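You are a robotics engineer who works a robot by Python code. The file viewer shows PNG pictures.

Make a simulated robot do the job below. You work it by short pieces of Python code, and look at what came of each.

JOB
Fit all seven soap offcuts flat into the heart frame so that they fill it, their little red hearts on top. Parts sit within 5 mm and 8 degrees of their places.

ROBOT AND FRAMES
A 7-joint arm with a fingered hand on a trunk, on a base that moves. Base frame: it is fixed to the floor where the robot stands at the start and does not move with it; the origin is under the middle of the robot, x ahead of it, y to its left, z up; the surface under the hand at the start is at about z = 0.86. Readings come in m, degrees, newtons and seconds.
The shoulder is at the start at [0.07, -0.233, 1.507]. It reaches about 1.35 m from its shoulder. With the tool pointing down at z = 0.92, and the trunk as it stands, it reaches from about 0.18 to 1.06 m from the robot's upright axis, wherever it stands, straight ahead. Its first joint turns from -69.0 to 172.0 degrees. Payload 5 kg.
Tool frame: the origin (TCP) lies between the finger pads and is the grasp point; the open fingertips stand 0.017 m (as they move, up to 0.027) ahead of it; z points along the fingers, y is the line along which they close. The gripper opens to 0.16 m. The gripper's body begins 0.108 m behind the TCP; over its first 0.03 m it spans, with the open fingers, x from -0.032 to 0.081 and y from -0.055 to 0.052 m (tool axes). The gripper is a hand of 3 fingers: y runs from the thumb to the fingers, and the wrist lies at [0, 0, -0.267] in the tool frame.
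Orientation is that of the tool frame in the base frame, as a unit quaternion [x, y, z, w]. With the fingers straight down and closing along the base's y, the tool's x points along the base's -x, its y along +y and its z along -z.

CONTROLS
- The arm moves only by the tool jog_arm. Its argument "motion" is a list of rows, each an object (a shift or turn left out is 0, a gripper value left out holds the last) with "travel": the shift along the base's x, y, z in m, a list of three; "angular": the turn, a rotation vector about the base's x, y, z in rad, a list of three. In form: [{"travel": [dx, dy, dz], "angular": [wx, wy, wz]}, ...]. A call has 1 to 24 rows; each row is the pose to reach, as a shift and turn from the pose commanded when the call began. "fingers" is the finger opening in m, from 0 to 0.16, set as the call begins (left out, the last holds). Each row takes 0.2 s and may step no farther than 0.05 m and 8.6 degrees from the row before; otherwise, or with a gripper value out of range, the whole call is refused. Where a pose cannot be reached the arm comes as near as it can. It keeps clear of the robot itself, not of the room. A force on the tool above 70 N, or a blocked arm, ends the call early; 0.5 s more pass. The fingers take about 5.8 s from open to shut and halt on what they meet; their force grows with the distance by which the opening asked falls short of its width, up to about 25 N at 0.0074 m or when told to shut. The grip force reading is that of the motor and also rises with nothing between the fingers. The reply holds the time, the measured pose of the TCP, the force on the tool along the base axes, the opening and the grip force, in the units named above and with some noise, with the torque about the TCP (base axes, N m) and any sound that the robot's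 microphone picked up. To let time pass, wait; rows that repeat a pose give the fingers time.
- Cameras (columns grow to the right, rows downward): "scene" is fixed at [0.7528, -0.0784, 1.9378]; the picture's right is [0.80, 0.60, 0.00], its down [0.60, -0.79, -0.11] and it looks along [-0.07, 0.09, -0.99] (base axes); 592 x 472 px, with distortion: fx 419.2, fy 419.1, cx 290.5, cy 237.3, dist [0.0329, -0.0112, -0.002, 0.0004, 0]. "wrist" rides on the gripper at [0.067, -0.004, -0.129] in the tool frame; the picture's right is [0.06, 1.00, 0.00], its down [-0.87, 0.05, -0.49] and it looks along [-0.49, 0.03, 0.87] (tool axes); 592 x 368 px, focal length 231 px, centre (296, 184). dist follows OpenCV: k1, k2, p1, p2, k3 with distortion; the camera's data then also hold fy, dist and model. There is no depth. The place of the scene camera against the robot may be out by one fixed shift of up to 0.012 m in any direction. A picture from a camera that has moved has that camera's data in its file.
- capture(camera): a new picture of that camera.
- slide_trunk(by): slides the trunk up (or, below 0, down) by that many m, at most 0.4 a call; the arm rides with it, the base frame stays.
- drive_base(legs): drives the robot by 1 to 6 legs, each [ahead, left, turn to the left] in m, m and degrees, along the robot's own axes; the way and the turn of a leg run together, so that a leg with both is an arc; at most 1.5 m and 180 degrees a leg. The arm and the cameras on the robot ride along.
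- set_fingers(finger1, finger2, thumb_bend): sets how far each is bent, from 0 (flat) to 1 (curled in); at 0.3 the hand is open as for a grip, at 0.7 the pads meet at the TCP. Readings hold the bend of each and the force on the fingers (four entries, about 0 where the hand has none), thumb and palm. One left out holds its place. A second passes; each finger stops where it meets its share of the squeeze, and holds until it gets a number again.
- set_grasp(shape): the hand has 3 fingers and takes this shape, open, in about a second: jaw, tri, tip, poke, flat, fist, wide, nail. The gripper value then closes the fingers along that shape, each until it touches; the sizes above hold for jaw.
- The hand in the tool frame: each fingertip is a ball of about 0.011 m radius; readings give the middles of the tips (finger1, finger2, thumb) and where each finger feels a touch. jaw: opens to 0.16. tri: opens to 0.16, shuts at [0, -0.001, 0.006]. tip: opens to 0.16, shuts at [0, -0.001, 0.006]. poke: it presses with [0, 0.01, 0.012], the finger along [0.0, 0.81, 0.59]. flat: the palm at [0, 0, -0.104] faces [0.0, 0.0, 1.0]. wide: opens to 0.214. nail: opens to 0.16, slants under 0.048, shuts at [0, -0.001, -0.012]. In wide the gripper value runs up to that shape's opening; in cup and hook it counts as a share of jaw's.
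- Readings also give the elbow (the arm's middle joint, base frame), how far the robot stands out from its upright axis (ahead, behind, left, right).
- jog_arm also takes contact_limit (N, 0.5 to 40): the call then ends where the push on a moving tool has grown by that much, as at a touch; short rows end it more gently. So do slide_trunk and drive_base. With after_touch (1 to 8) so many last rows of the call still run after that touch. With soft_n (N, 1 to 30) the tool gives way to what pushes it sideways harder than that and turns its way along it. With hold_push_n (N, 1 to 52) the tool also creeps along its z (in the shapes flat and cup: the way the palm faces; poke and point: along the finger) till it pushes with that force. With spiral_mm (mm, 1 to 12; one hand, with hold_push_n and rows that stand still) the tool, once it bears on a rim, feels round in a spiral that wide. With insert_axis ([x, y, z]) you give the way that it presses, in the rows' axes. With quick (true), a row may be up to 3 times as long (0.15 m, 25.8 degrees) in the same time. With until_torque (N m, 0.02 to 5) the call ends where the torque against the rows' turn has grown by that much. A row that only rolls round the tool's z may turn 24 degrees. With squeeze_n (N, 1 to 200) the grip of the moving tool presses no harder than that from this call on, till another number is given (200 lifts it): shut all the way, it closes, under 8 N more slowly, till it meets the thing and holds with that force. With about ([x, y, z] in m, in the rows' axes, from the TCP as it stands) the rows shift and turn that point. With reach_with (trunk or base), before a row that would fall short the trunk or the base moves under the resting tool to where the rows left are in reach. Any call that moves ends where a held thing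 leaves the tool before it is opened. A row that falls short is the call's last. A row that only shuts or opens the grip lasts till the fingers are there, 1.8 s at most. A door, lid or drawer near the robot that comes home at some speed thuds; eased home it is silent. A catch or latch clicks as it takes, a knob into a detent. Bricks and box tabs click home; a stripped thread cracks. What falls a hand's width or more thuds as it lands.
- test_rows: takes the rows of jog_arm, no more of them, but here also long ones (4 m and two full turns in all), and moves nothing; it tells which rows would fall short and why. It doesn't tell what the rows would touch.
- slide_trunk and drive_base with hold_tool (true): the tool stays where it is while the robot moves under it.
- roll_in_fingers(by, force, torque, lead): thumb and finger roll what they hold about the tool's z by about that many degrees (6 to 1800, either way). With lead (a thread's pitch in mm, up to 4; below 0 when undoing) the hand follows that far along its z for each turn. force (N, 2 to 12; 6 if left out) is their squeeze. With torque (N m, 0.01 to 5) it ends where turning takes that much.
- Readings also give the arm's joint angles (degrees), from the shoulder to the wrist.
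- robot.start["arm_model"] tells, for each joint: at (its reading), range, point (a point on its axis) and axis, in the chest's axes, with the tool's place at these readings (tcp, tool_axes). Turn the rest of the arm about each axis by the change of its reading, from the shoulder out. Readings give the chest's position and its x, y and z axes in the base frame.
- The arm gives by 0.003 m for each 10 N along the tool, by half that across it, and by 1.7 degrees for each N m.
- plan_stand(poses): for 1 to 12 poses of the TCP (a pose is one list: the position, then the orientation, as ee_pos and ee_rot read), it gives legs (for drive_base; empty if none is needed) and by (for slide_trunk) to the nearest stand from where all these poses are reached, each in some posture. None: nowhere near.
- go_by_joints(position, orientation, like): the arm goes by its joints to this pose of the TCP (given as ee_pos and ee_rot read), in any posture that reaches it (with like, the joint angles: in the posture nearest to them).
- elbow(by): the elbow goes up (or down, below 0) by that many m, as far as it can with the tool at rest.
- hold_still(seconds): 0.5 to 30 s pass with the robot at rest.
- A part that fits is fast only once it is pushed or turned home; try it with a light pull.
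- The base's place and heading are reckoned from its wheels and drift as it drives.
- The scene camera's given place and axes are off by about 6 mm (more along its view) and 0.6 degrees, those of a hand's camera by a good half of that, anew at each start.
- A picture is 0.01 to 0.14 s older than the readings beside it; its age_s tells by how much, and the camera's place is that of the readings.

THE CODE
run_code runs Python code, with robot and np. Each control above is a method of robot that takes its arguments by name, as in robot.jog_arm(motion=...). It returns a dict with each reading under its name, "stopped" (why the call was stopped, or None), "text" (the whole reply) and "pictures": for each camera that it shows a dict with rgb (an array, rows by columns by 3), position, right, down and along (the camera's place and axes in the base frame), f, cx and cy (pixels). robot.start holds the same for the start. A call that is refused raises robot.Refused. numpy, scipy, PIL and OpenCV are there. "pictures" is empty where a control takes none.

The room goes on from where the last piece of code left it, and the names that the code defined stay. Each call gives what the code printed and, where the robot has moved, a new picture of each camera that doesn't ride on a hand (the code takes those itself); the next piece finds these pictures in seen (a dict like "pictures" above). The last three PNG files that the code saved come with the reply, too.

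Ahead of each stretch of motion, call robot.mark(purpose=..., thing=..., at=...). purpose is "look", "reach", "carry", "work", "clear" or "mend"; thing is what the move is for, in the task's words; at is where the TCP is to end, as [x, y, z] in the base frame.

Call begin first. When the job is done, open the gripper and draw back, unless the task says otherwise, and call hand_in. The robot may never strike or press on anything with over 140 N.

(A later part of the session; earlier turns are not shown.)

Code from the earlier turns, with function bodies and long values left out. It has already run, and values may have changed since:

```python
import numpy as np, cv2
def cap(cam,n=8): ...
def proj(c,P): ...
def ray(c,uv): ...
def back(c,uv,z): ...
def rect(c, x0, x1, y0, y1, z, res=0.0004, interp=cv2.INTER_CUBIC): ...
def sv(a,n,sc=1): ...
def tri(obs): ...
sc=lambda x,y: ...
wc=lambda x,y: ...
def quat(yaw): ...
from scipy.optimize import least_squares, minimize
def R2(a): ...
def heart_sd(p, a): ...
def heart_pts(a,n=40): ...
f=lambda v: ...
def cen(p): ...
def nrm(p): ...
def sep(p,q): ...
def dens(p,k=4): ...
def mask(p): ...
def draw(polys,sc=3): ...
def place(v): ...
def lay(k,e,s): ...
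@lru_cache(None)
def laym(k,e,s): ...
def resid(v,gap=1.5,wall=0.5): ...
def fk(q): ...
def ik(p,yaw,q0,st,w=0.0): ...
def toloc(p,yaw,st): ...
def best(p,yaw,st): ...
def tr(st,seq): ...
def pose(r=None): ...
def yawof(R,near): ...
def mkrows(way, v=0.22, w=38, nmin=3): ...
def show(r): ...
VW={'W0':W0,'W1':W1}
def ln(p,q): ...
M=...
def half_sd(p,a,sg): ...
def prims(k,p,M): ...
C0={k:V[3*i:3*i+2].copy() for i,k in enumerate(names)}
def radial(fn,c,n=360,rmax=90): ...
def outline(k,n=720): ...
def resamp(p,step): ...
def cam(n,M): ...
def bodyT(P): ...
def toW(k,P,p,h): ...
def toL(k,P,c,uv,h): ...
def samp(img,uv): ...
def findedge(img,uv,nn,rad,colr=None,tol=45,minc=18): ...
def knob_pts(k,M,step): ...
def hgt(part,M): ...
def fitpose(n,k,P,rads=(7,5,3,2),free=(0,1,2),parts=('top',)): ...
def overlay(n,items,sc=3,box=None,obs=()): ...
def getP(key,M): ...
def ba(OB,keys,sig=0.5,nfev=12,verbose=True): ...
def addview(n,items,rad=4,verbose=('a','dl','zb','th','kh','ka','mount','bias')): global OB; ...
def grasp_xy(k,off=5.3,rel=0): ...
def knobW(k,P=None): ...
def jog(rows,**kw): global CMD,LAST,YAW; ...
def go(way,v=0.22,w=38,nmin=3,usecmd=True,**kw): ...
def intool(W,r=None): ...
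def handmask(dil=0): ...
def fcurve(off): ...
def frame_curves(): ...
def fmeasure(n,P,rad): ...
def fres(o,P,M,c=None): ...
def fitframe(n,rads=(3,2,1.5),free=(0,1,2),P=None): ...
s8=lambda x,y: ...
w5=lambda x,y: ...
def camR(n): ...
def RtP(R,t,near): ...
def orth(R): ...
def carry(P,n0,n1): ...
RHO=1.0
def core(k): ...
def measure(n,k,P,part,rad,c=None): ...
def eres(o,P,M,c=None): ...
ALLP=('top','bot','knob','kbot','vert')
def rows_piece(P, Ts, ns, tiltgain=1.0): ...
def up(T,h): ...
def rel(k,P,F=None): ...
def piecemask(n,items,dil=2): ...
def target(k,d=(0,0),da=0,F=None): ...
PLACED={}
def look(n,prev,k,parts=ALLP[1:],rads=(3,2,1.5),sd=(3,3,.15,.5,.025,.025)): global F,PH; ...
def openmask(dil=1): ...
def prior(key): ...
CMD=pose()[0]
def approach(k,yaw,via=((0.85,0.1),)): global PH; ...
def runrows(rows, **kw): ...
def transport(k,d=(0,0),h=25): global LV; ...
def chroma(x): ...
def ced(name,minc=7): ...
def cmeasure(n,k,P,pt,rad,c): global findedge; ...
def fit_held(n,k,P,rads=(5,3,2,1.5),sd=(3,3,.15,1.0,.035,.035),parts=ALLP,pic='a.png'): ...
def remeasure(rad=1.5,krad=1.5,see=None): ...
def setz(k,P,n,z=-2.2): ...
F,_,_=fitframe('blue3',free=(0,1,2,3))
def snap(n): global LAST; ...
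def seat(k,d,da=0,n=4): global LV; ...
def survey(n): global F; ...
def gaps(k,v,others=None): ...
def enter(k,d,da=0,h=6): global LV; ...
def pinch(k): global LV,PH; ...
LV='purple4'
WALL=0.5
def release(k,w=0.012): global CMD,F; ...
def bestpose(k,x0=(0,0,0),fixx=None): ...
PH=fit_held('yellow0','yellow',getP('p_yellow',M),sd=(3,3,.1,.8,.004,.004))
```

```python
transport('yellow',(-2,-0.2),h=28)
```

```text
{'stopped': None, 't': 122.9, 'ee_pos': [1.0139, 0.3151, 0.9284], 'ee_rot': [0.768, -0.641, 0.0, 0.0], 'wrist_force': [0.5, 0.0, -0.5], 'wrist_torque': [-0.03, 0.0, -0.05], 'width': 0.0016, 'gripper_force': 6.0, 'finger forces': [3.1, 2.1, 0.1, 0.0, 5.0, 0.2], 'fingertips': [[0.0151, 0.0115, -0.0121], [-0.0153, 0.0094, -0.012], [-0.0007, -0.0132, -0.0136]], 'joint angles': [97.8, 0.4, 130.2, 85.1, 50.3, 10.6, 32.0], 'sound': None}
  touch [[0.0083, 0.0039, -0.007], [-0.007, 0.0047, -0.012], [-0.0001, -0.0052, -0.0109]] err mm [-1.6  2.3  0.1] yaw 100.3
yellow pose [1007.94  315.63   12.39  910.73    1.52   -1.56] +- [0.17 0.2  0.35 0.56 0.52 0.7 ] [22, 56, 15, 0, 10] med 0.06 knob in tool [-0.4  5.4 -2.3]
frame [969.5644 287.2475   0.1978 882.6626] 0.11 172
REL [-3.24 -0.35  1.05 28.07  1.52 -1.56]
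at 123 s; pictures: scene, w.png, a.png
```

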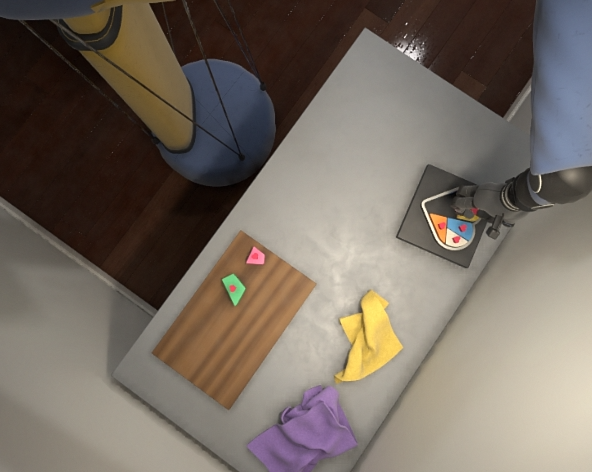

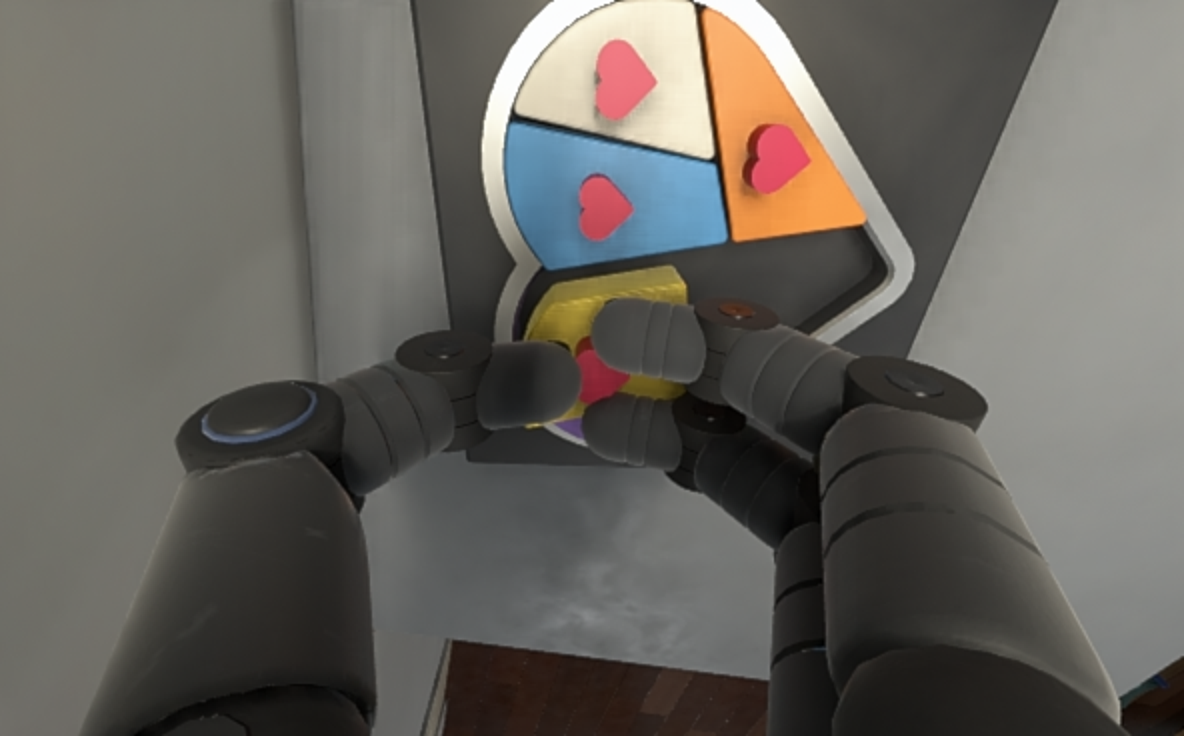

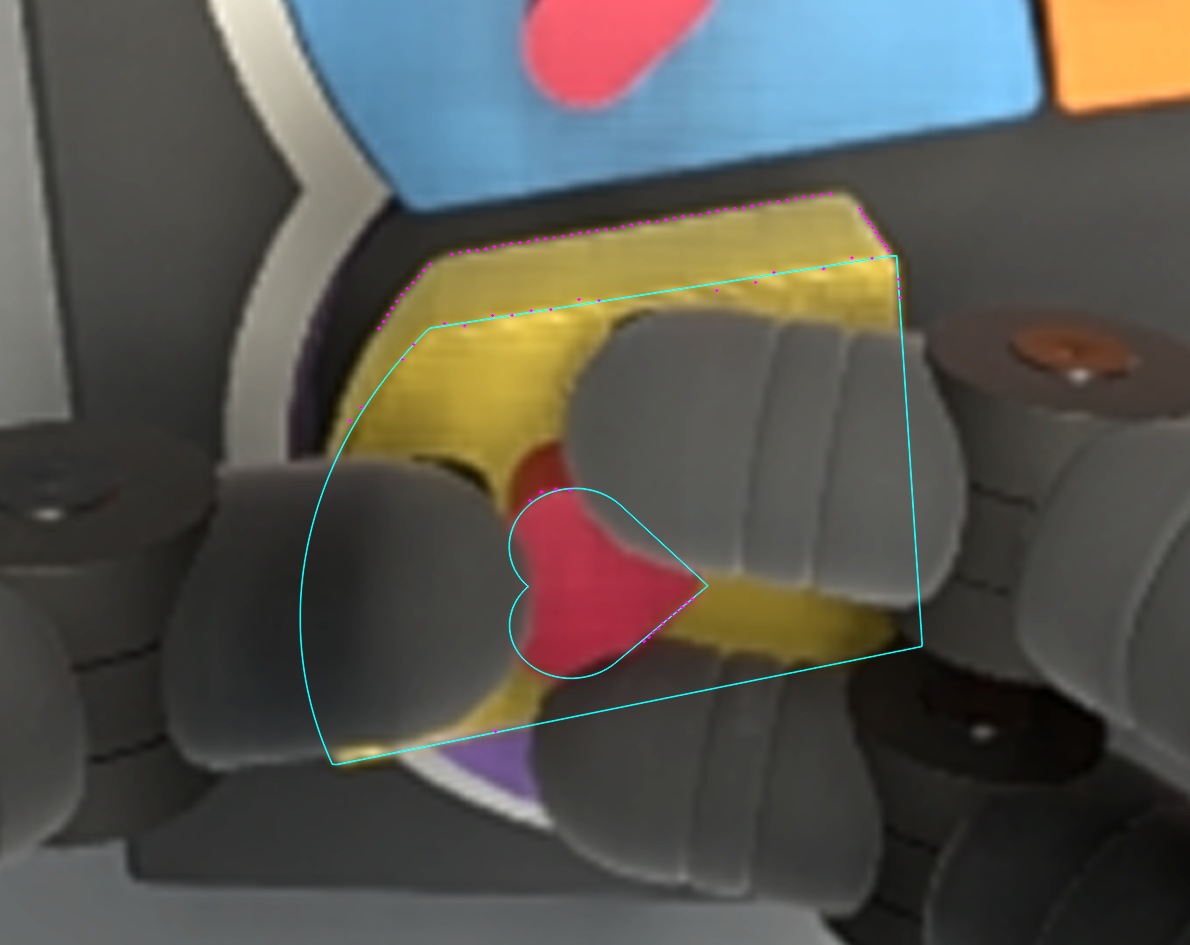

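```python
_fm=fmeasure
def fmeasure(n,P,rad):
    out=_fm(n,P,rad); c=cam(n,M)
    for o in out:
        if len(o['uv']):
            g_=toL('frame',P,c,o['uv'],M['fr'][2])[:,0]>-56; o['uv']=o['uv'][g_];o['nn']=o['nn'][g_]
    return out
def neigh(n,k,qs):
    m=VW[n]['mask']; VW[n]['mask']=m|piecemask(n,[(k,PH)],1)
    for q in qs:
        v=PLACED[q]; P=fit_held(n,q,target(q,v[:2],v[2],F),rads=(2,1.5),sd=(1.5,1.5,.03,.3,.003,.003),parts=('top','knob'),pic=None); print('   ==>',q,rel(q,P,F),'was',v)
    VW[n]['mask']=m
def mouth(k,d,da=0,h=21.5,qs=()):
    global LV
    jog(rows_piece(PH,[up(target(k,d,da,F),h)],[3]))
    look(k+'4',LV,k,parts=ALLP,sd=(1,1,.03,.3,.015,.015)); LV=k+'4'; neigh(LV,k,qs); print(gaps(k,rel(k,PH,F)[:3]))
neigh('yellow3','yellow',['blue','orange'])
mouth('yellow',(-2.5,-0.35),0.1,qs=['blue'])
```

```text
blue pose [1016.97  271.99   12.81  882.57    0.04    0.12] +- [0.08 0.11 0.19 0.27 0.16 0.16] [120, 47] med 0.1 knob in tool [40.9  4.7 25.9]
   ==> blue [ 0.81 -0.41  1.48 -0.09  0.04  0.12] was [ 0.64 -0.29  1.62]
orange pose [968.04 250.03  11.79 882.15   0.09  -0.12] +- [0.13 0.06 0.09 0.21 0.16 0.15] [166, 60] med 0.12 knob in tool [57.1 53.3 26.3]
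   ==> orange [ 0.18 -1.14  0.46 -0.51  0.09 -0.12] was [ 0.28 -1.22  0.12]
{'stopped': None, 't': 124.0, 'ee_pos': [1.015, 0.3153, 0.9232], 'ee_rot': [0.763, -0.647, -0.002, 0.017], 'wrist_force': [-0.4, 0.4, -0.1], 'wrist_torque': [0.02, 0.01, 0.02], 'width': 0.0016, 'gripper_force': 5.5, 'finger forces': [3.1, 2.1, 0.0, 0.0, 4.9, 0.1], 'fingertips': [[0.0151, 0.0115, -0.0121], [-0.0153, 0.0094, -0.012], [-0.0007, -0.0132, -0.0136]], 'joint angles': [95.7, -0.6, 127.4, 82.9, 53.3, 11.6, 35.7], 'sound': None}
  touch [[0.0084, 0.0038, -0.0076], [-0.0072, 0.0046, -0.0113], [-0.0002, -0.0044, -0.0103]] err mm [-1.6  2.   1.6] yaw 99.39
yellow pose [1009.81  315.91   11.47  905.35    0.01   -0.13] +- [0.15 0.13 0.3  0.27 0.4  0.47] [26, 56, 16, 0, 10] med 0.07 knob in tool [-0.4  5.4 -2.2]
frame [970.3932 287.7753   0.198  883.1486] 0.07 153
REL [-2.26 -0.81  0.12 22.2   0.01 -0.13]
blue pose [1017.89  272.5    12.93  883.14    0.07    0.09] +- [0.08 0.11 0.19 0.27 0.16 0.16] [123, 45] med 0.1 knob in tool [40.6  4.9 20.7]
   ==> blue [ 0.88 -0.46  1.58 -0.    0.07  0.09] was [ 0.64 -0.29  1.62]
{'wall': 2.26, 'blue': 0.78, 'purple': 1.79}
at 124 s; pictures: scene, w.png, a.png
```

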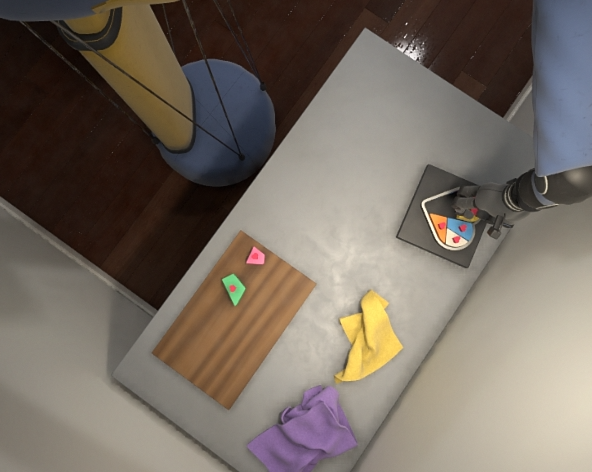

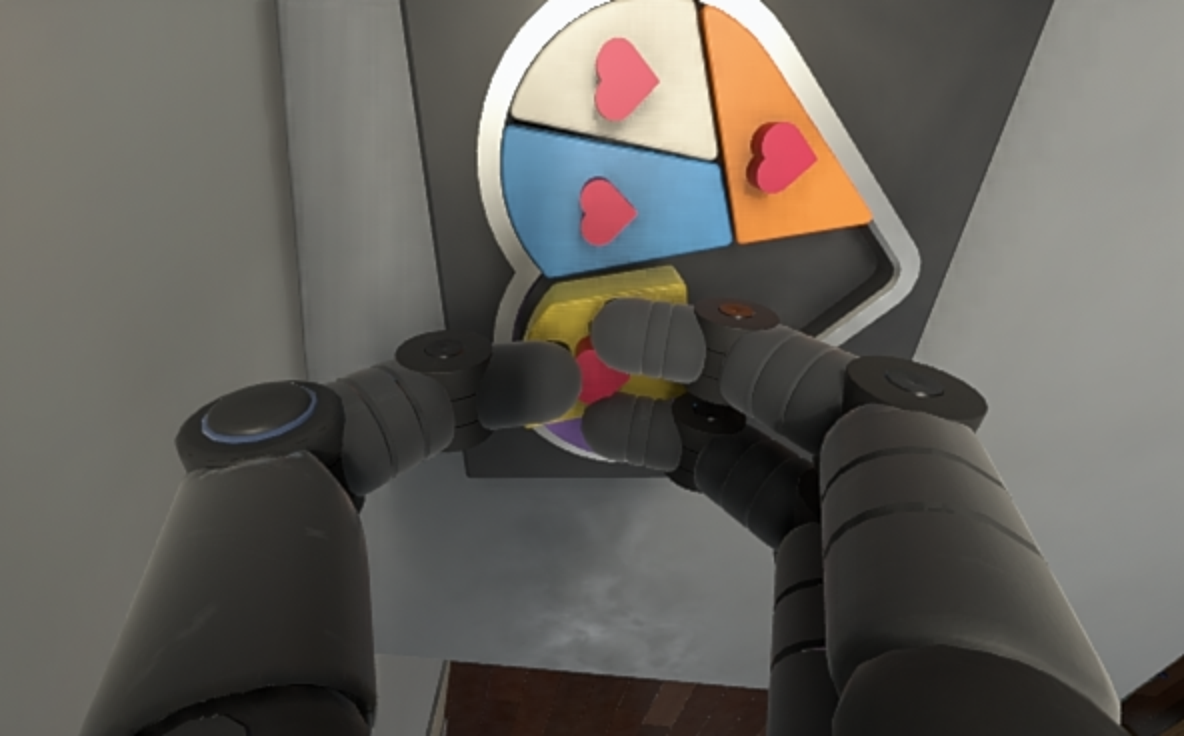

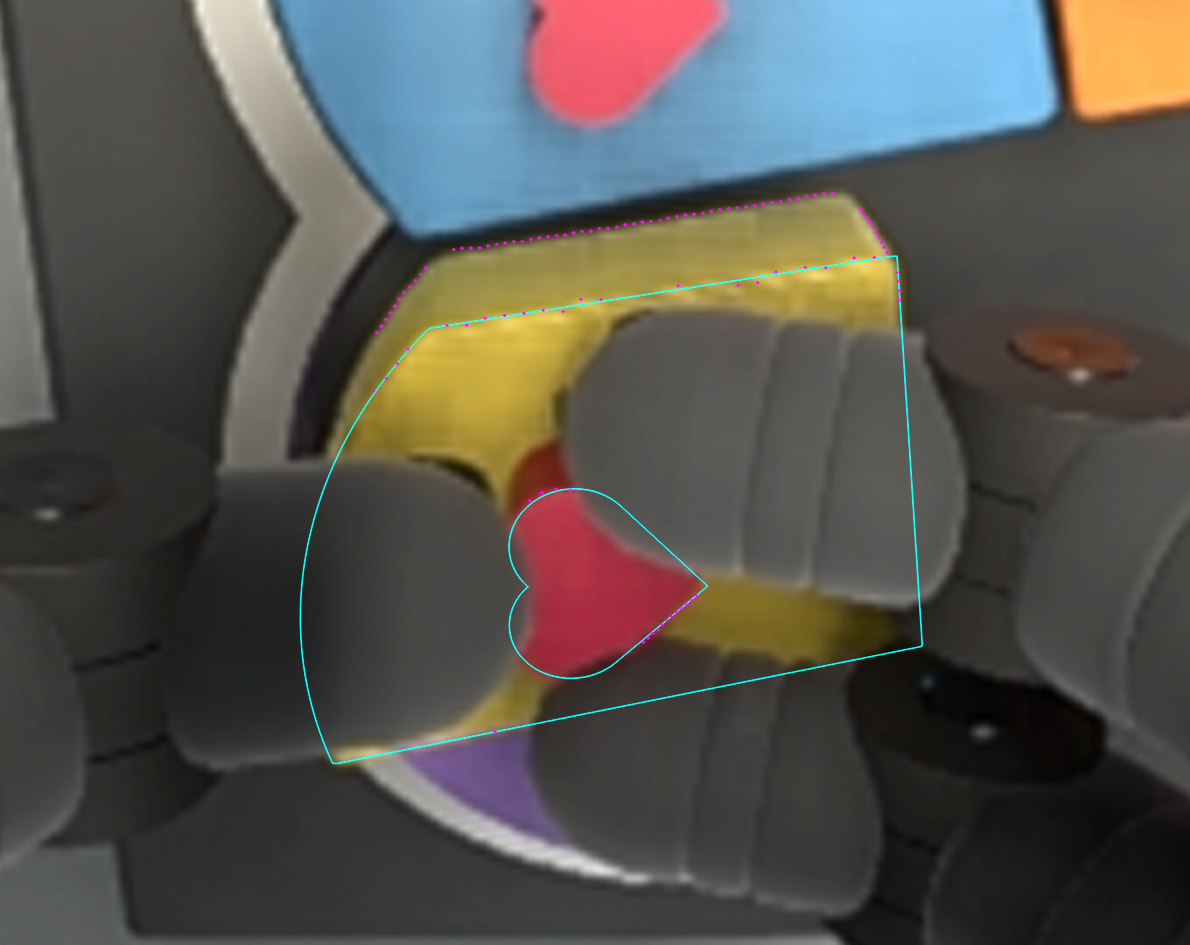

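```python
PLACED['blue']=np.array([0.8,-0.42,1.55])
def insert(k,d0,a0,d1,a1):
    global LV
    T0=target(k,d0,a0,F);T1=target(k,d1,a1,F)
    jog(rows_piece(PH,[up(T0,20.5),up(T0,16.5),up(T0,8),up(T1,2),up(T1,-2.5)],[1,3,3,3,4],0),contact_limit=2.5)
    look(k+'5',LV,k,parts=('top','knob','kbot','vert'),sd=(1,1,.03,.3,.02,.02)); LV=k+'5'
insert('yellow',(-2.3,-0.5),0.15,(1.1,0.3),0.3)
```

```text
{'stopped': "stopped in row 13: the force on the tool changed by as much as was asked; the commanded pose now lies on the row's line, as far along as the tool got", 't': 127.1, 'ee_pos': [1.0191, 0.3161, 0.8998], 'ee_rot': [0.763, -0.647, -0.002, 0.017], 'wrist_force': [-2.6, 0.6, -0.1], 'wrist_torque': [0.0, 0.01, -0.02], 'width': 0.0014, 'gripper_force': 6.1, 'finger forces': [3.2, 3.8, 0.0, 0.0, 3.7, 0.0], 'fingertips': [[0.0152, 0.0098, -0.0121], [-0.0153, 0.0094, -0.012], [-0.0006, -0.0138, -0.0129]], 'joint angles': [94.0, 0.2, 128.1, 80.8, 52.7, 11.2, 36.6], 'sound': None}
  touch [[0.0078, 0.0045, -0.0091], [-0.009, 0.0062, -0.0088], [0.0003, -0.0035, -0.0113]] err mm [0. 0. 0.] yaw 99.39
yellow pose [1012.44  315.07   10.42  884.14    0.17    0.42] +- [0.46 0.35 0.56 0.27 0.77 1.02] [31, 15, 0, 4] med 0.15 knob in tool [-0.8  5.7 -2.3]
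frame [969.3521 286.0349   0.1991 883.4761] 0.06 120
REL [ 1.54 -0.7  -0.99  0.67  0.17  0.42]
at 127 s; pictures: scene, w.png, a.png
```

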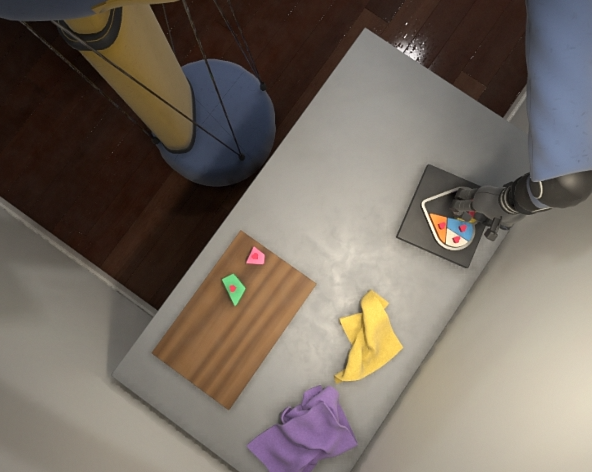

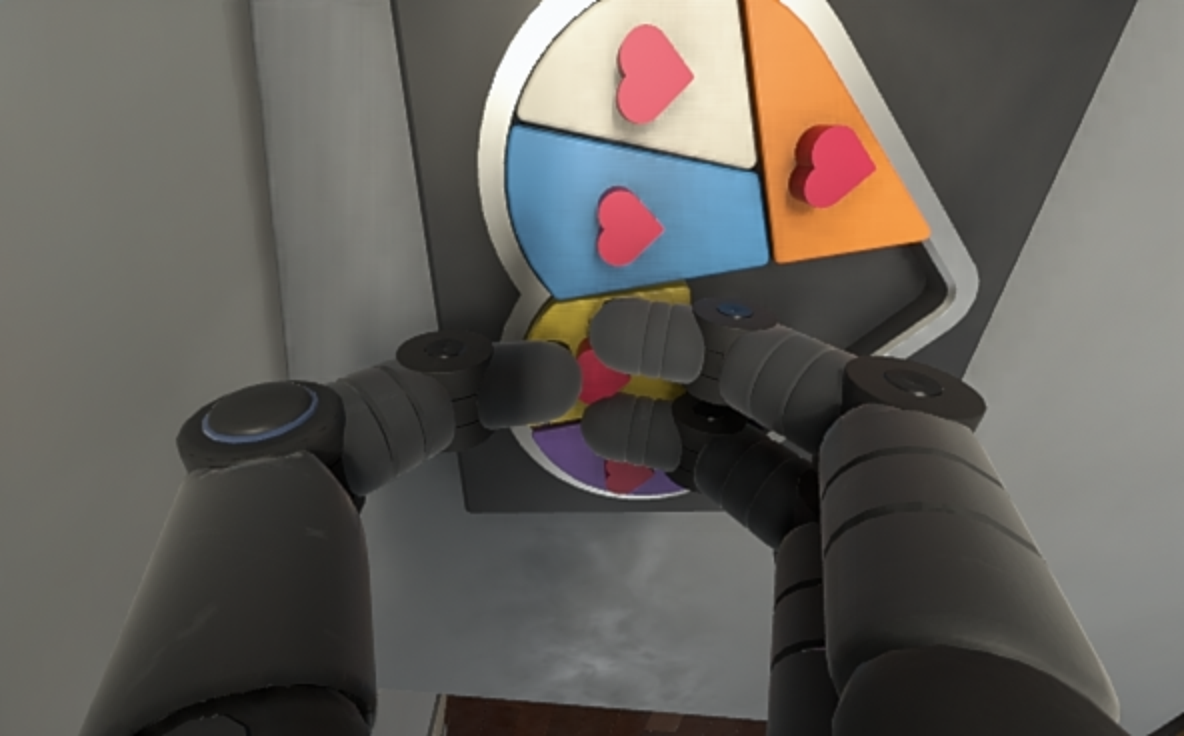

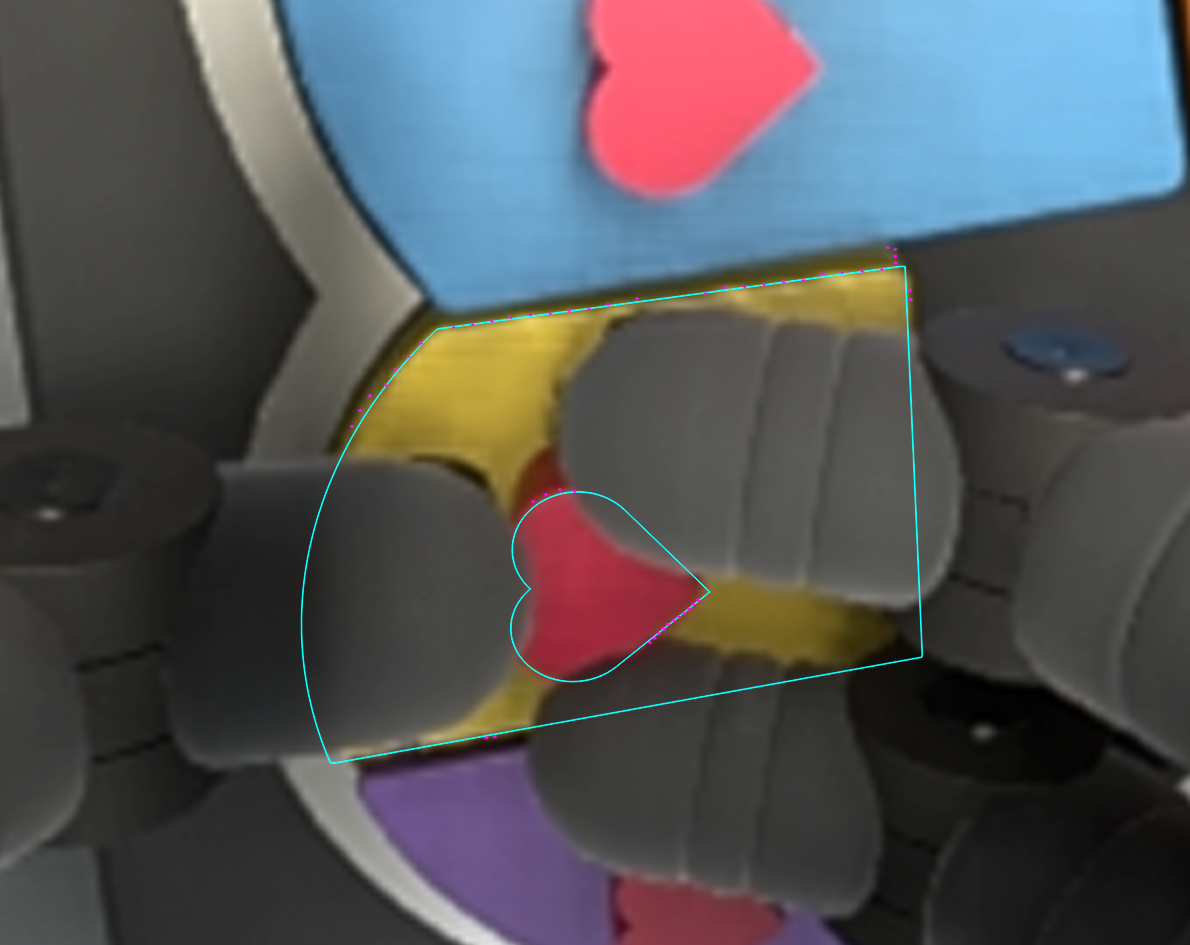

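```python
keep=PLACED['purple'].copy()
release('yellow',0.018)
print(keep,PLACED)
for fx in (1.5,-2,-4): print(bestpose('green',fixx=fx))
```

```text
{'stopped': None, 't': 129.8, 'ee_pos': [1.0199, 0.3155, 0.9443], 'ee_rot': [0.763, -0.647, -0.002, 0.017], 'wrist_force': [0.3, 0.6, 0.4], 'wrist_torque': [-0.01, 0.0, -0.01], 'width': 0.0192, 'gripper_force': 0.0, 'finger forces': [0.1, 0.0, 0.0, 0.0, 0.0, 0.0], 'fingertips': [[0.0154, 0.0187, -0.012], [-0.0156, 0.0196, -0.0115], [0.0004, -0.0213, -0.0132]], 'joint angles': [97.0, -0.8, 126.3, 83.3, 54.5, 12.5, 35.8], 'sound': None}
  touch None err mm [ 0.8 -0.6  0.4] yaw 99.39
frame [968.9653 286.0471   0.1992 883.1584] 0.1 136
   ==> white [ 0.91 -1.01  0.    0.    0.    0.  ]
blue pose [1016.69  270.44   12.29  883.43    0.11    0.02] +- [0.1  0.11 0.22 0.28 0.17 0.17] [109, 52, 0] med 0.22 knob in tool [40.3  9.5 42.8]
   ==> blue [ 1.02 -0.88  0.88  0.27  0.11  0.02]
orange pose [967.55 248.83  11.89 882.68   0.1   -0.11] +- [0.14 0.06 0.11 0.24 0.16 0.16] [148, 54, 8] med 0.12 knob in tool [56.8 57.9 45.3]
   ==> orange [ 0.24 -1.15  0.47 -0.48  0.1  -0.11]
purple pose [995.04 347.82  11.23 883.08  -0.02   0.  ] +- [0.16 0.23 0.72 0.28 0.17 0.17] [40, 19, 14] med 0.1 knob in tool [-37.7  17.   41.9]
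   ==> purple [ 0.71  0.14 -0.18 -0.08 -0.02  0.  ]
yellow pose [1010.63  313.52   11.94  883.08    0.04    0.02] +- [0.1  0.13 0.29 0.25 0.17 0.17] [80, 40, 6] med 0.15 knob in tool [-0.4  7.4 42.3]
   ==> yellow [-0.17 -1.95  0.52 -0.08  0.04  0.02]
[0.65 0.37 0.09] {'white': array([ 0.91, -1.01,  0.  ]), 'blue': array([ 1.02, -0.88,  0.88]), 'orange': array([ 0.24, -1.15,  0.47]), 'purple': array([ 0.71,  0.14, -0.18]), 'yellow': array([-0.17, -1.95,  0.52])}
(array([ 0.65, -1.61,  0.52]), {'wall': 2.52, 'blue': 1.12, 'orange': 0.65, 'purple': 1.7, 'yellow': 0.37})
(array([-1.66, -1.54,  0.  ]), {'wall': 1.08, 'blue': 1.47, 'orange': 1.16, 'purple': 3.91, 'yellow': 2.57})
(array([-3.66, -2.58,  0.  ]), {'wall': 0.41, 'blue': 0.82, 'orange': 0.48, 'purple': 6.05, 'yellow': 4.7})
at 130 s; pictures: scene, w.png, a.png
```

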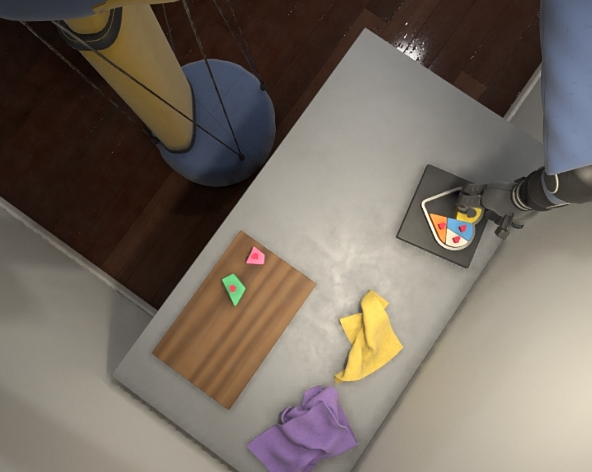

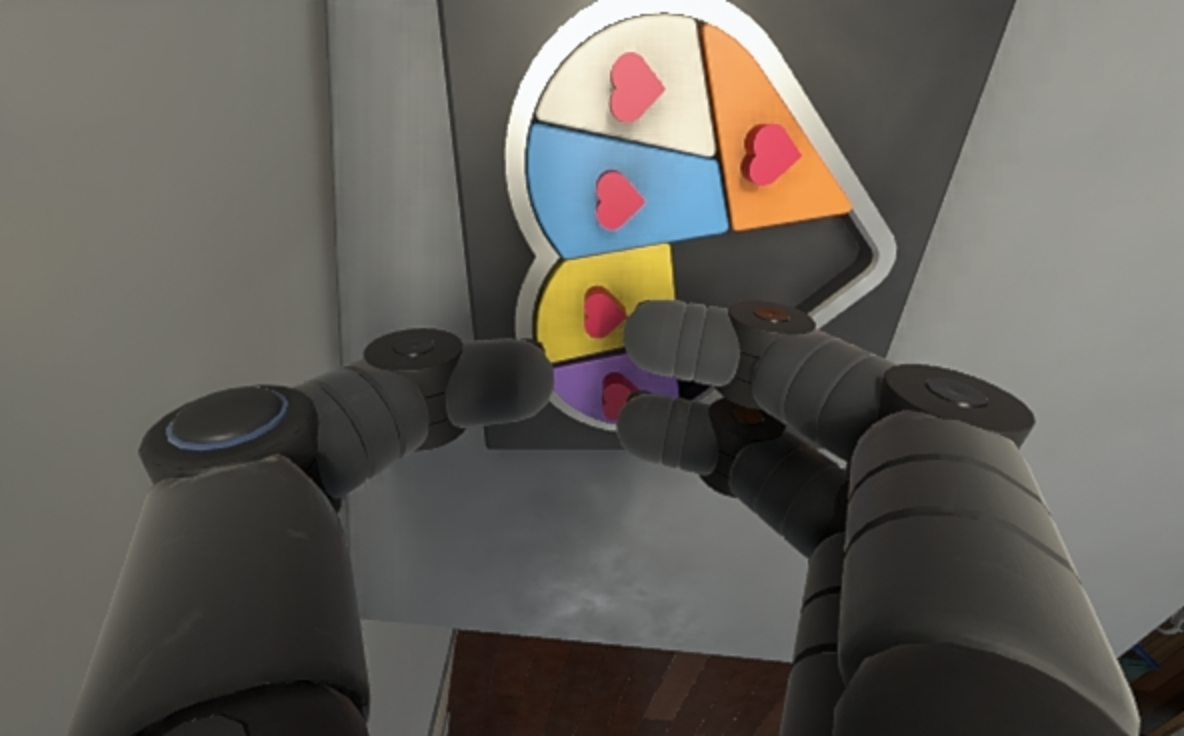

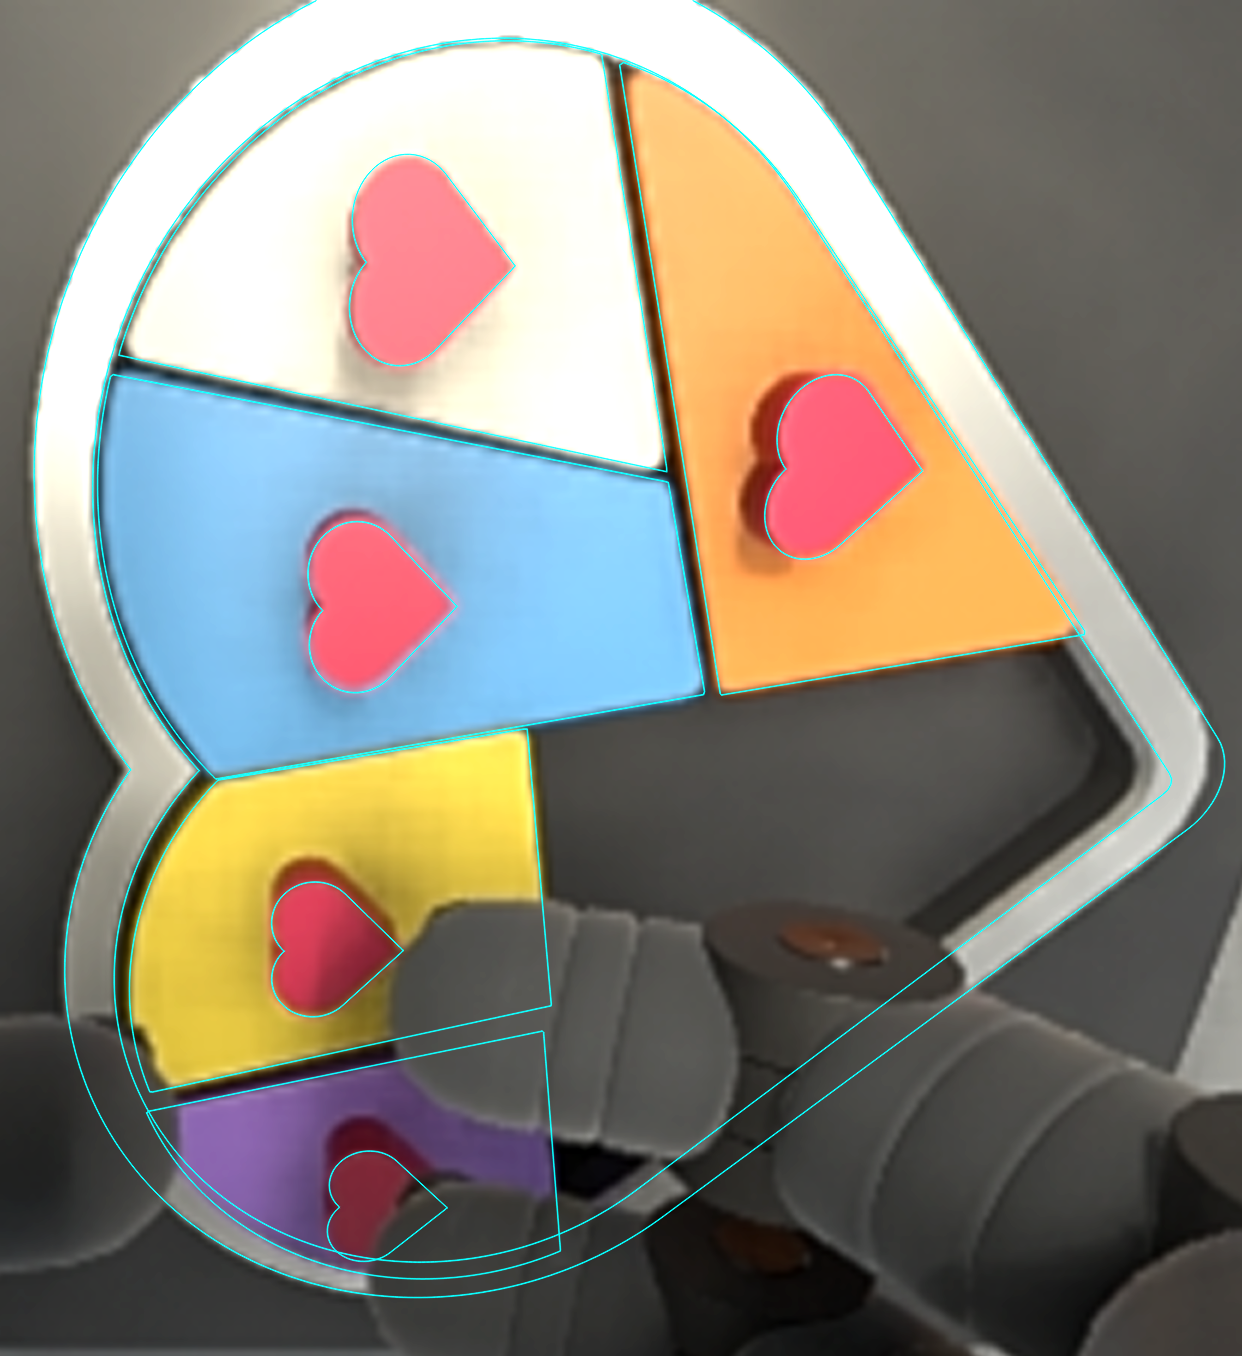

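```python
print(bestpose('green'))
approach('green',-38)
PH=fit_held('green0','green',getP('p_green',M),sd=(3,3,.1,.8,.004,.004))
```

```text
(array([-0.68, -1.04,  0.  ]), {'wall': 1.42, 'blue': 1.78, 'orange': 1.48, 'purple': 2.85, 'yellow': 1.52})
{'stopped': None, 't': 134.2, 'ee_pos': [0.6375, -0.186, 0.9056], 'ee_rot': [0.326, 0.945, 0.0, -0.001], 'wrist_force': [1.1, 0.0, 0.0], 'wrist_torque': [-0.02, 0.03, -0.03], 'width': 0.0191, 'gripper_force': 0.1, 'finger forces': [0.0, 0.0, 0.0, 0.1, 0.0, 0.0], 'fingertips': [[0.0154, 0.0187, -0.012], [-0.0156, 0.0196, -0.0115], [0.0004, -0.0213, -0.0132]], 'joint angles': [102.2, 43.4, 124.6, 119.3, 47.3, -11.6, 101.4], 'sound': None}
  touch None err mm [-0.4 -2.4  2.6] yaw -38.07
[ 642.8512 -180.0507    4.0471] [ 642.3075 -178.9132    4.0482] 0.16353197613088907 knob in tool [-1.9672  8.3576 17.817 ]
green pose [ 642.81 -180.08  231.92  869.12    0.07    0.13] +- [0.13 0.11 0.12 0.27 0.2  0.19] [131, 11, 45, 13, 12] med 0.12 knob in tool [-2.   8.3 17.7]
at 134 s; pictures: scene, w.png, a.png
```

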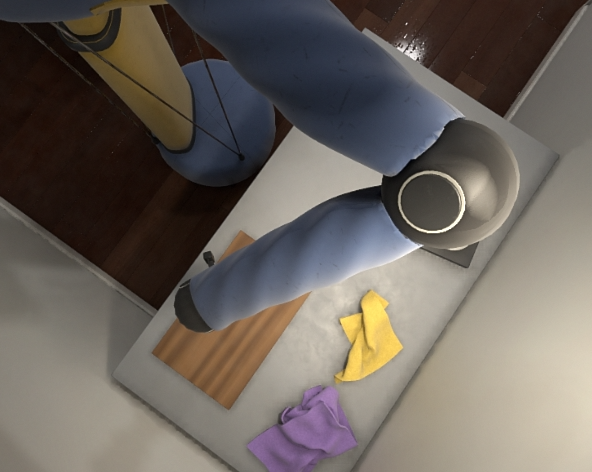

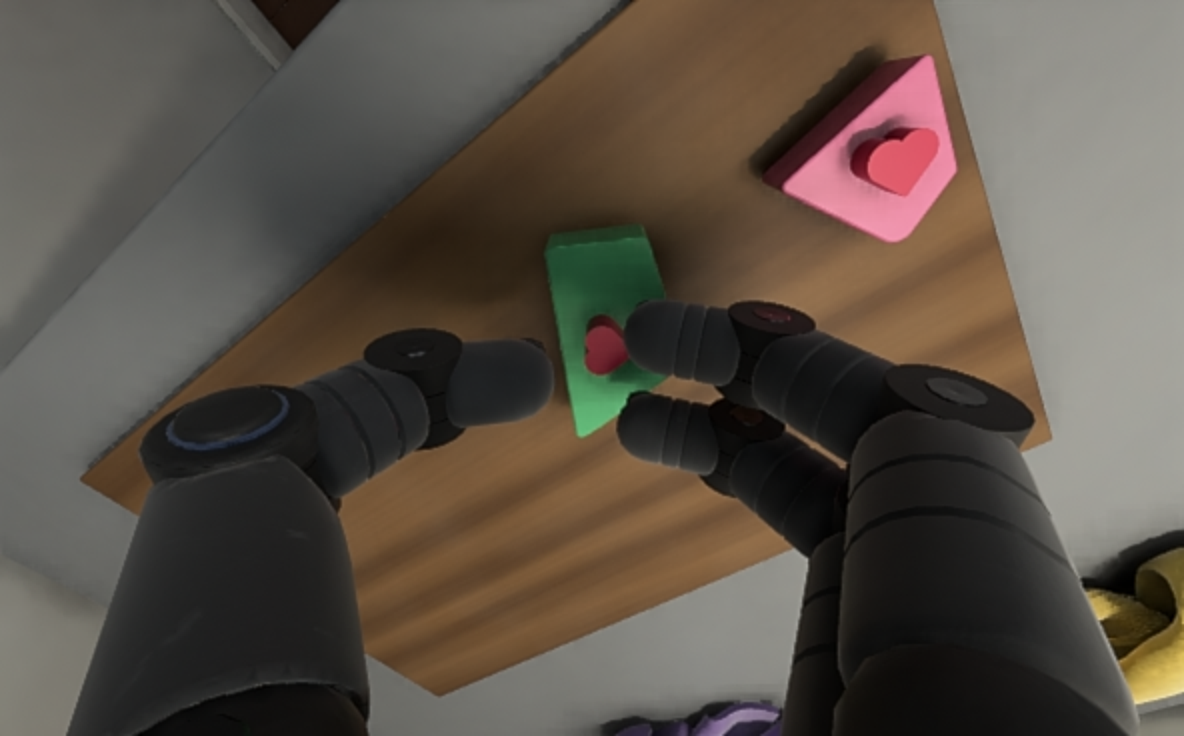

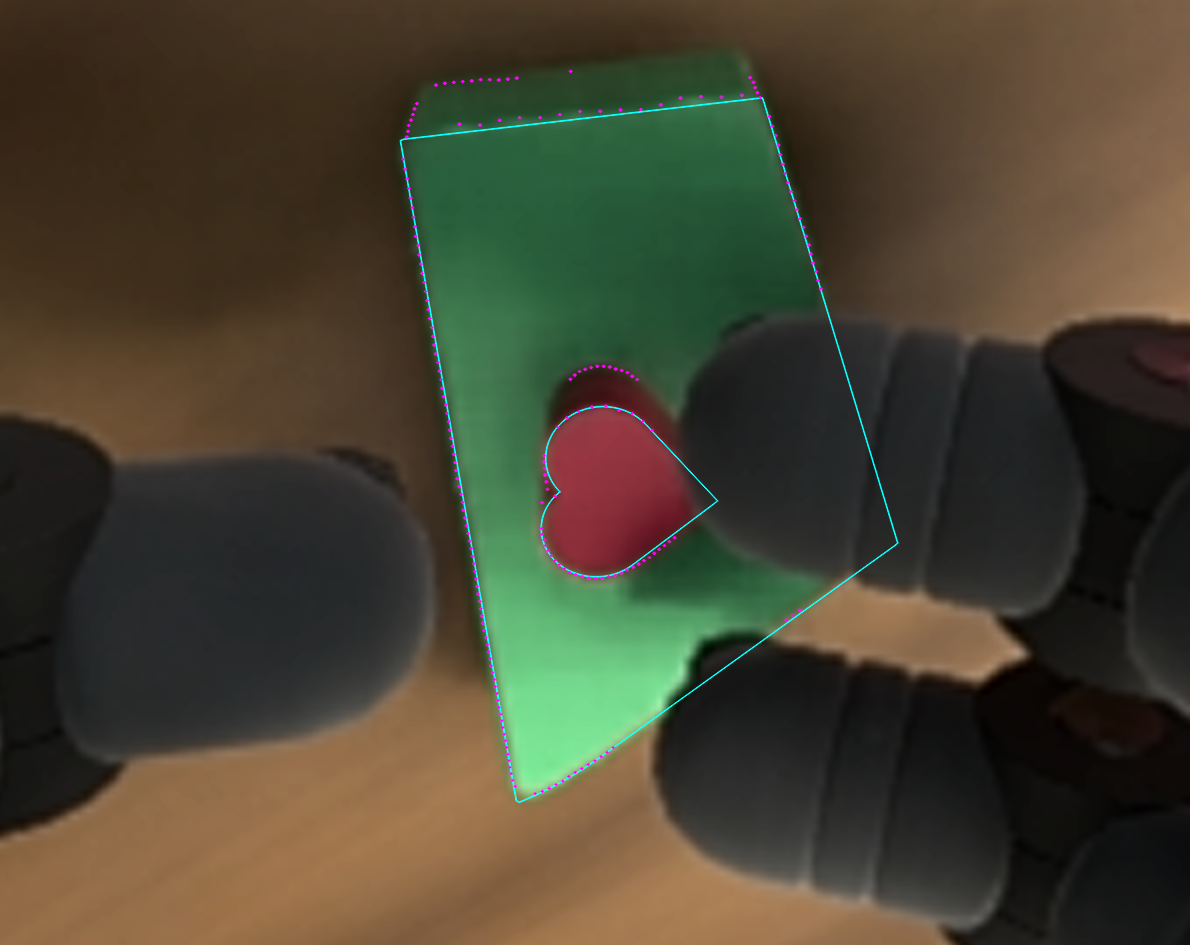

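```python
pinch('green')
```

```text
trim [ 1.8471 -0.0476] 0.01972264351107922
{'stopped': "stopped in row 6: the force on the tool changed by as much as was asked; the commanded pose now lies on the row's line, as far along as the tool got", 't': 135.9, 'ee_pos': [0.6404, -0.1846, 0.8864], 'ee_rot': [0.326, 0.945, 0.0, -0.001], 'wrist_force': [-0.4, -0.7, 2.3], 'wrist_torque': [0.02, -0.06, 0.04], 'width': 0.0187, 'gripper_force': 0.2, 'finger forces': [0.4, 2.0, 0.0, 0.0, 0.0, 0.0], 'fingertips': [[0.0154, 0.0187, -0.012], [-0.0156, 0.0196, -0.0115], [0.0004, -0.0213, -0.0132]], 'joint angles': [100.6, 44.3, 127.3, 117.7, 45.9, -12.3, 102.4], 'sound': None}
  touch [[0.0151, 0.019, -0.0018], [-0.0153, 0.0191, -0.0019], None] err mm [0. 0. 0.] yaw -38.07
{'stopped': None, 't': 137.2, 'ee_pos': [0.6405, -0.1845, 0.8863], 'ee_rot': [0.326, 0.945, 0.0, -0.001], 'wrist_force': [-0.1, 0.4, 1.2], 'wrist_torque': [0.0, 0.02, -0.02], 'width': 0.0026, 'gripper_force': 5.7, 'finger forces': [3.5, 1.5, 0.0, 0.0, 3.5, 0.0], 'fingertips': [[0.0155, 0.0118, -0.0119], [-0.0155, 0.0098, -0.0117], [0.0006, -0.0136, -0.0144]], 'joint angles': [100.6, 44.2, 127.3, 117.7, 45.9, -12.3, 102.5], 'sound': None}
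  touch [[0.0112, 0.006, -0.0052], [-0.0091, 0.0049, -0.0103], [0.0003, -0.0034, -0.0117]] err mm [0. 0. 0.] yaw -38.07
green pose [ 640.47 -181.17  232.77  869.31    0.25    0.46] +- [0.11 0.17 0.11 0.29 0.46 0.35] [84, 33, 11, 8, 9] med 0.11 knob in tool [-0.1  5.1 -2.8]
at 137 s; pictures: scene, w.png, a.png
```

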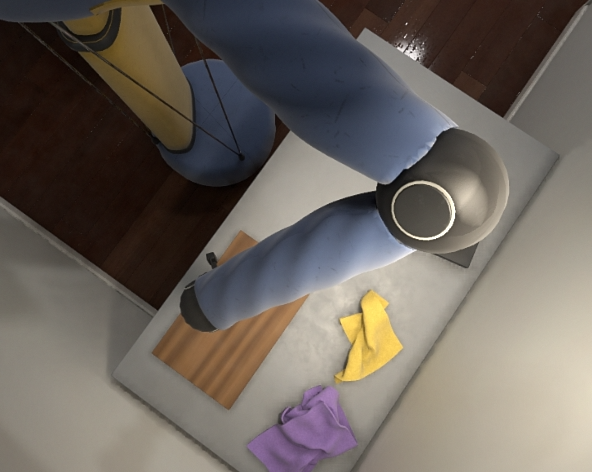

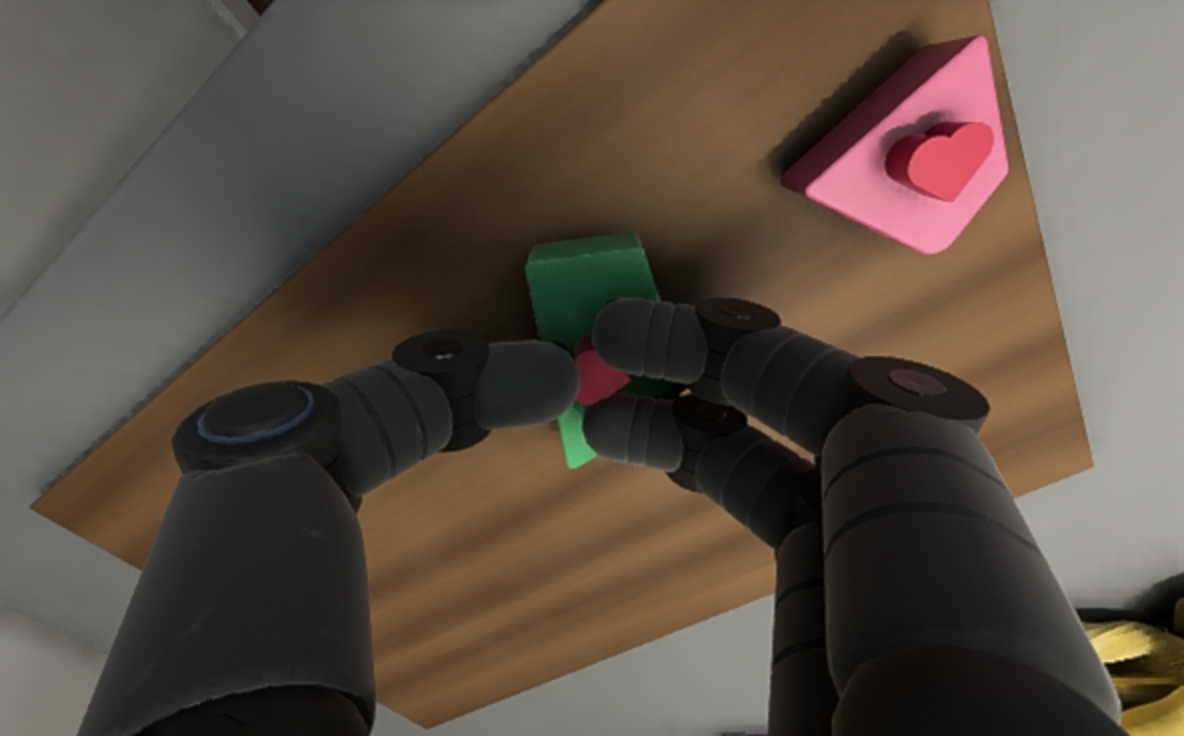

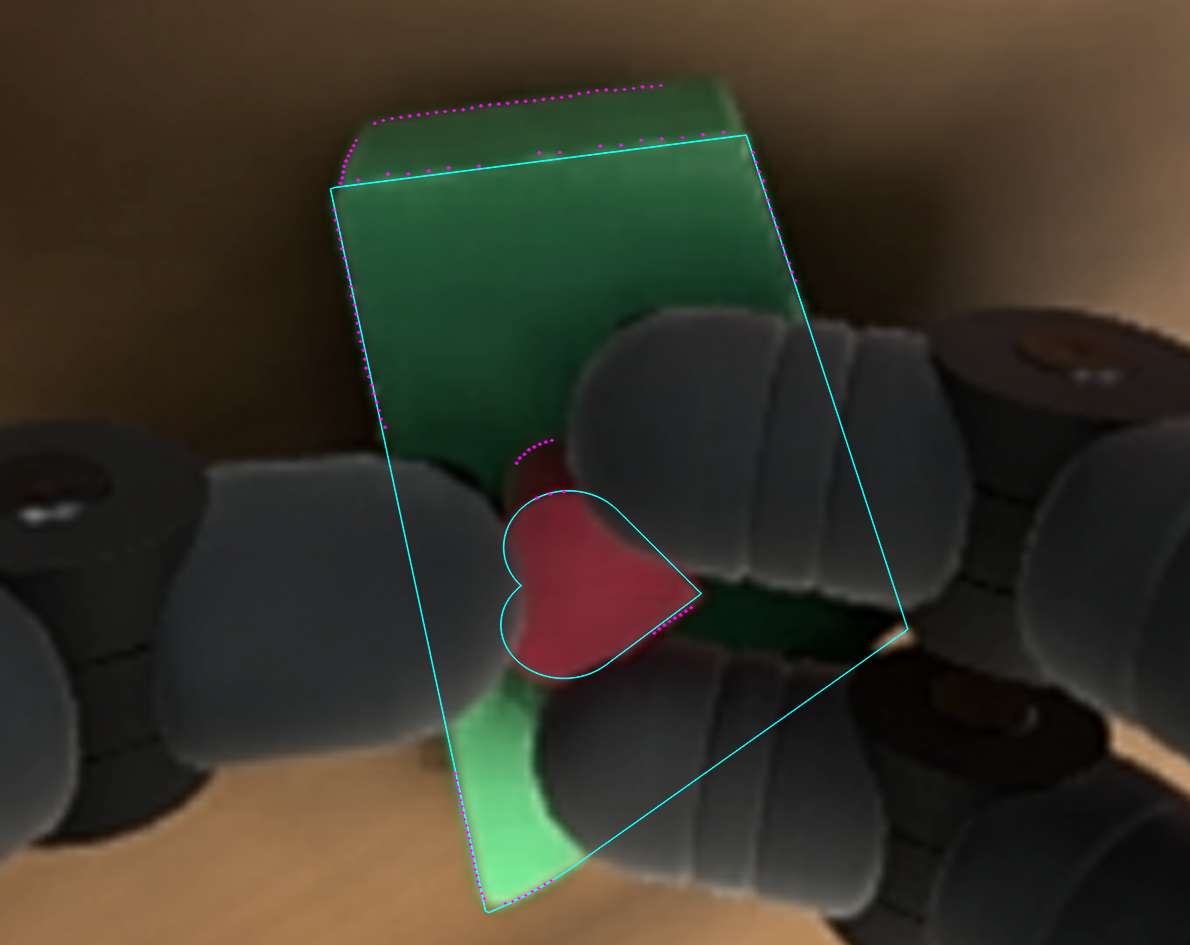

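```python
transport('green',(-1,-1),h=28)
neigh('green3','green',['blue','orange','yellow'])
```

```text
{'stopped': None, 't': 142.5, 'ee_pos': [0.9714, 0.309, 0.9277], 'ee_rot': [0.768, -0.64, -0.002, 0.002], 'wrist_force': [-0.2, 0.0, -1.2], 'wrist_torque': [-0.03, -0.01, 0.0], 'width': 0.0012, 'gripper_force': 6.0, 'finger forces': [4.2, 2.1, 0.0, 0.0, 5.2, 0.1], 'fingertips': [[0.0147, 0.01, -0.012], [-0.0147, 0.0086, -0.0126], [0.0002, -0.0143, -0.0132]], 'joint angles': [97.6, -3.0, 128.2, 91.4, 52.1, 6.7, 30.4], 'sound': None}
  touch [[0.0088, 0.0042, -0.0069], [-0.0076, 0.0053, -0.0113], [0.0016, -0.0045, -0.0097]] err mm [-0.6 -1.2 -0.7] yaw 100.39
green pose [967.17 308.98  13.38 911.57   0.08  -0.48] +- [0.27 0.28 0.12 0.38 0.46 0.91] [95, 4, 16, 8, 9] med 0.13 knob in tool [-0.1  5.1 -2.5]
frame [969.7492 287.8122   0.1987 884.0004] 0.08 133
REL [ 2.39 -3.    1.99 27.57  0.08 -0.48]
blue pose [1016.82  272.03   12.31  883.88   -0.01    0.14] +- [0.11 0.12 0.19 0.26 0.16 0.16] [113, 49] med 0.1 knob in tool [ 42.9 -36.4  25. ]
   ==> blue [ 0.36 -0.9   0.93 -0.13 -0.01  0.14] was [ 1.02 -0.88  0.88]
orange pose [968.47 250.11  11.93 884.6   -0.09  -0.06] +- [0.09 0.07 0.1  0.22 0.15 0.16] [193, 61] med 0.18 knob in tool [59.1 11.6 24.5]
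   ==> orange [ 0.3  -1.66  0.55  0.6  -0.09 -0.06] was [ 0.24 -1.15  0.47]
yellow pose [1011.31  315.26   12.13  883.88    0.      0.03] +- [0.12 0.17 0.42 0.28 0.17 0.16] [51, 31] med 0.11 knob in tool [  2.3 -39.7  25. ]
   ==> yellow [-0.28 -1.94  0.75 -0.12  0.    0.03] was [-0.17 -1.95  0.52]
at 142 s; pictures: scene, w.png, a.png
```

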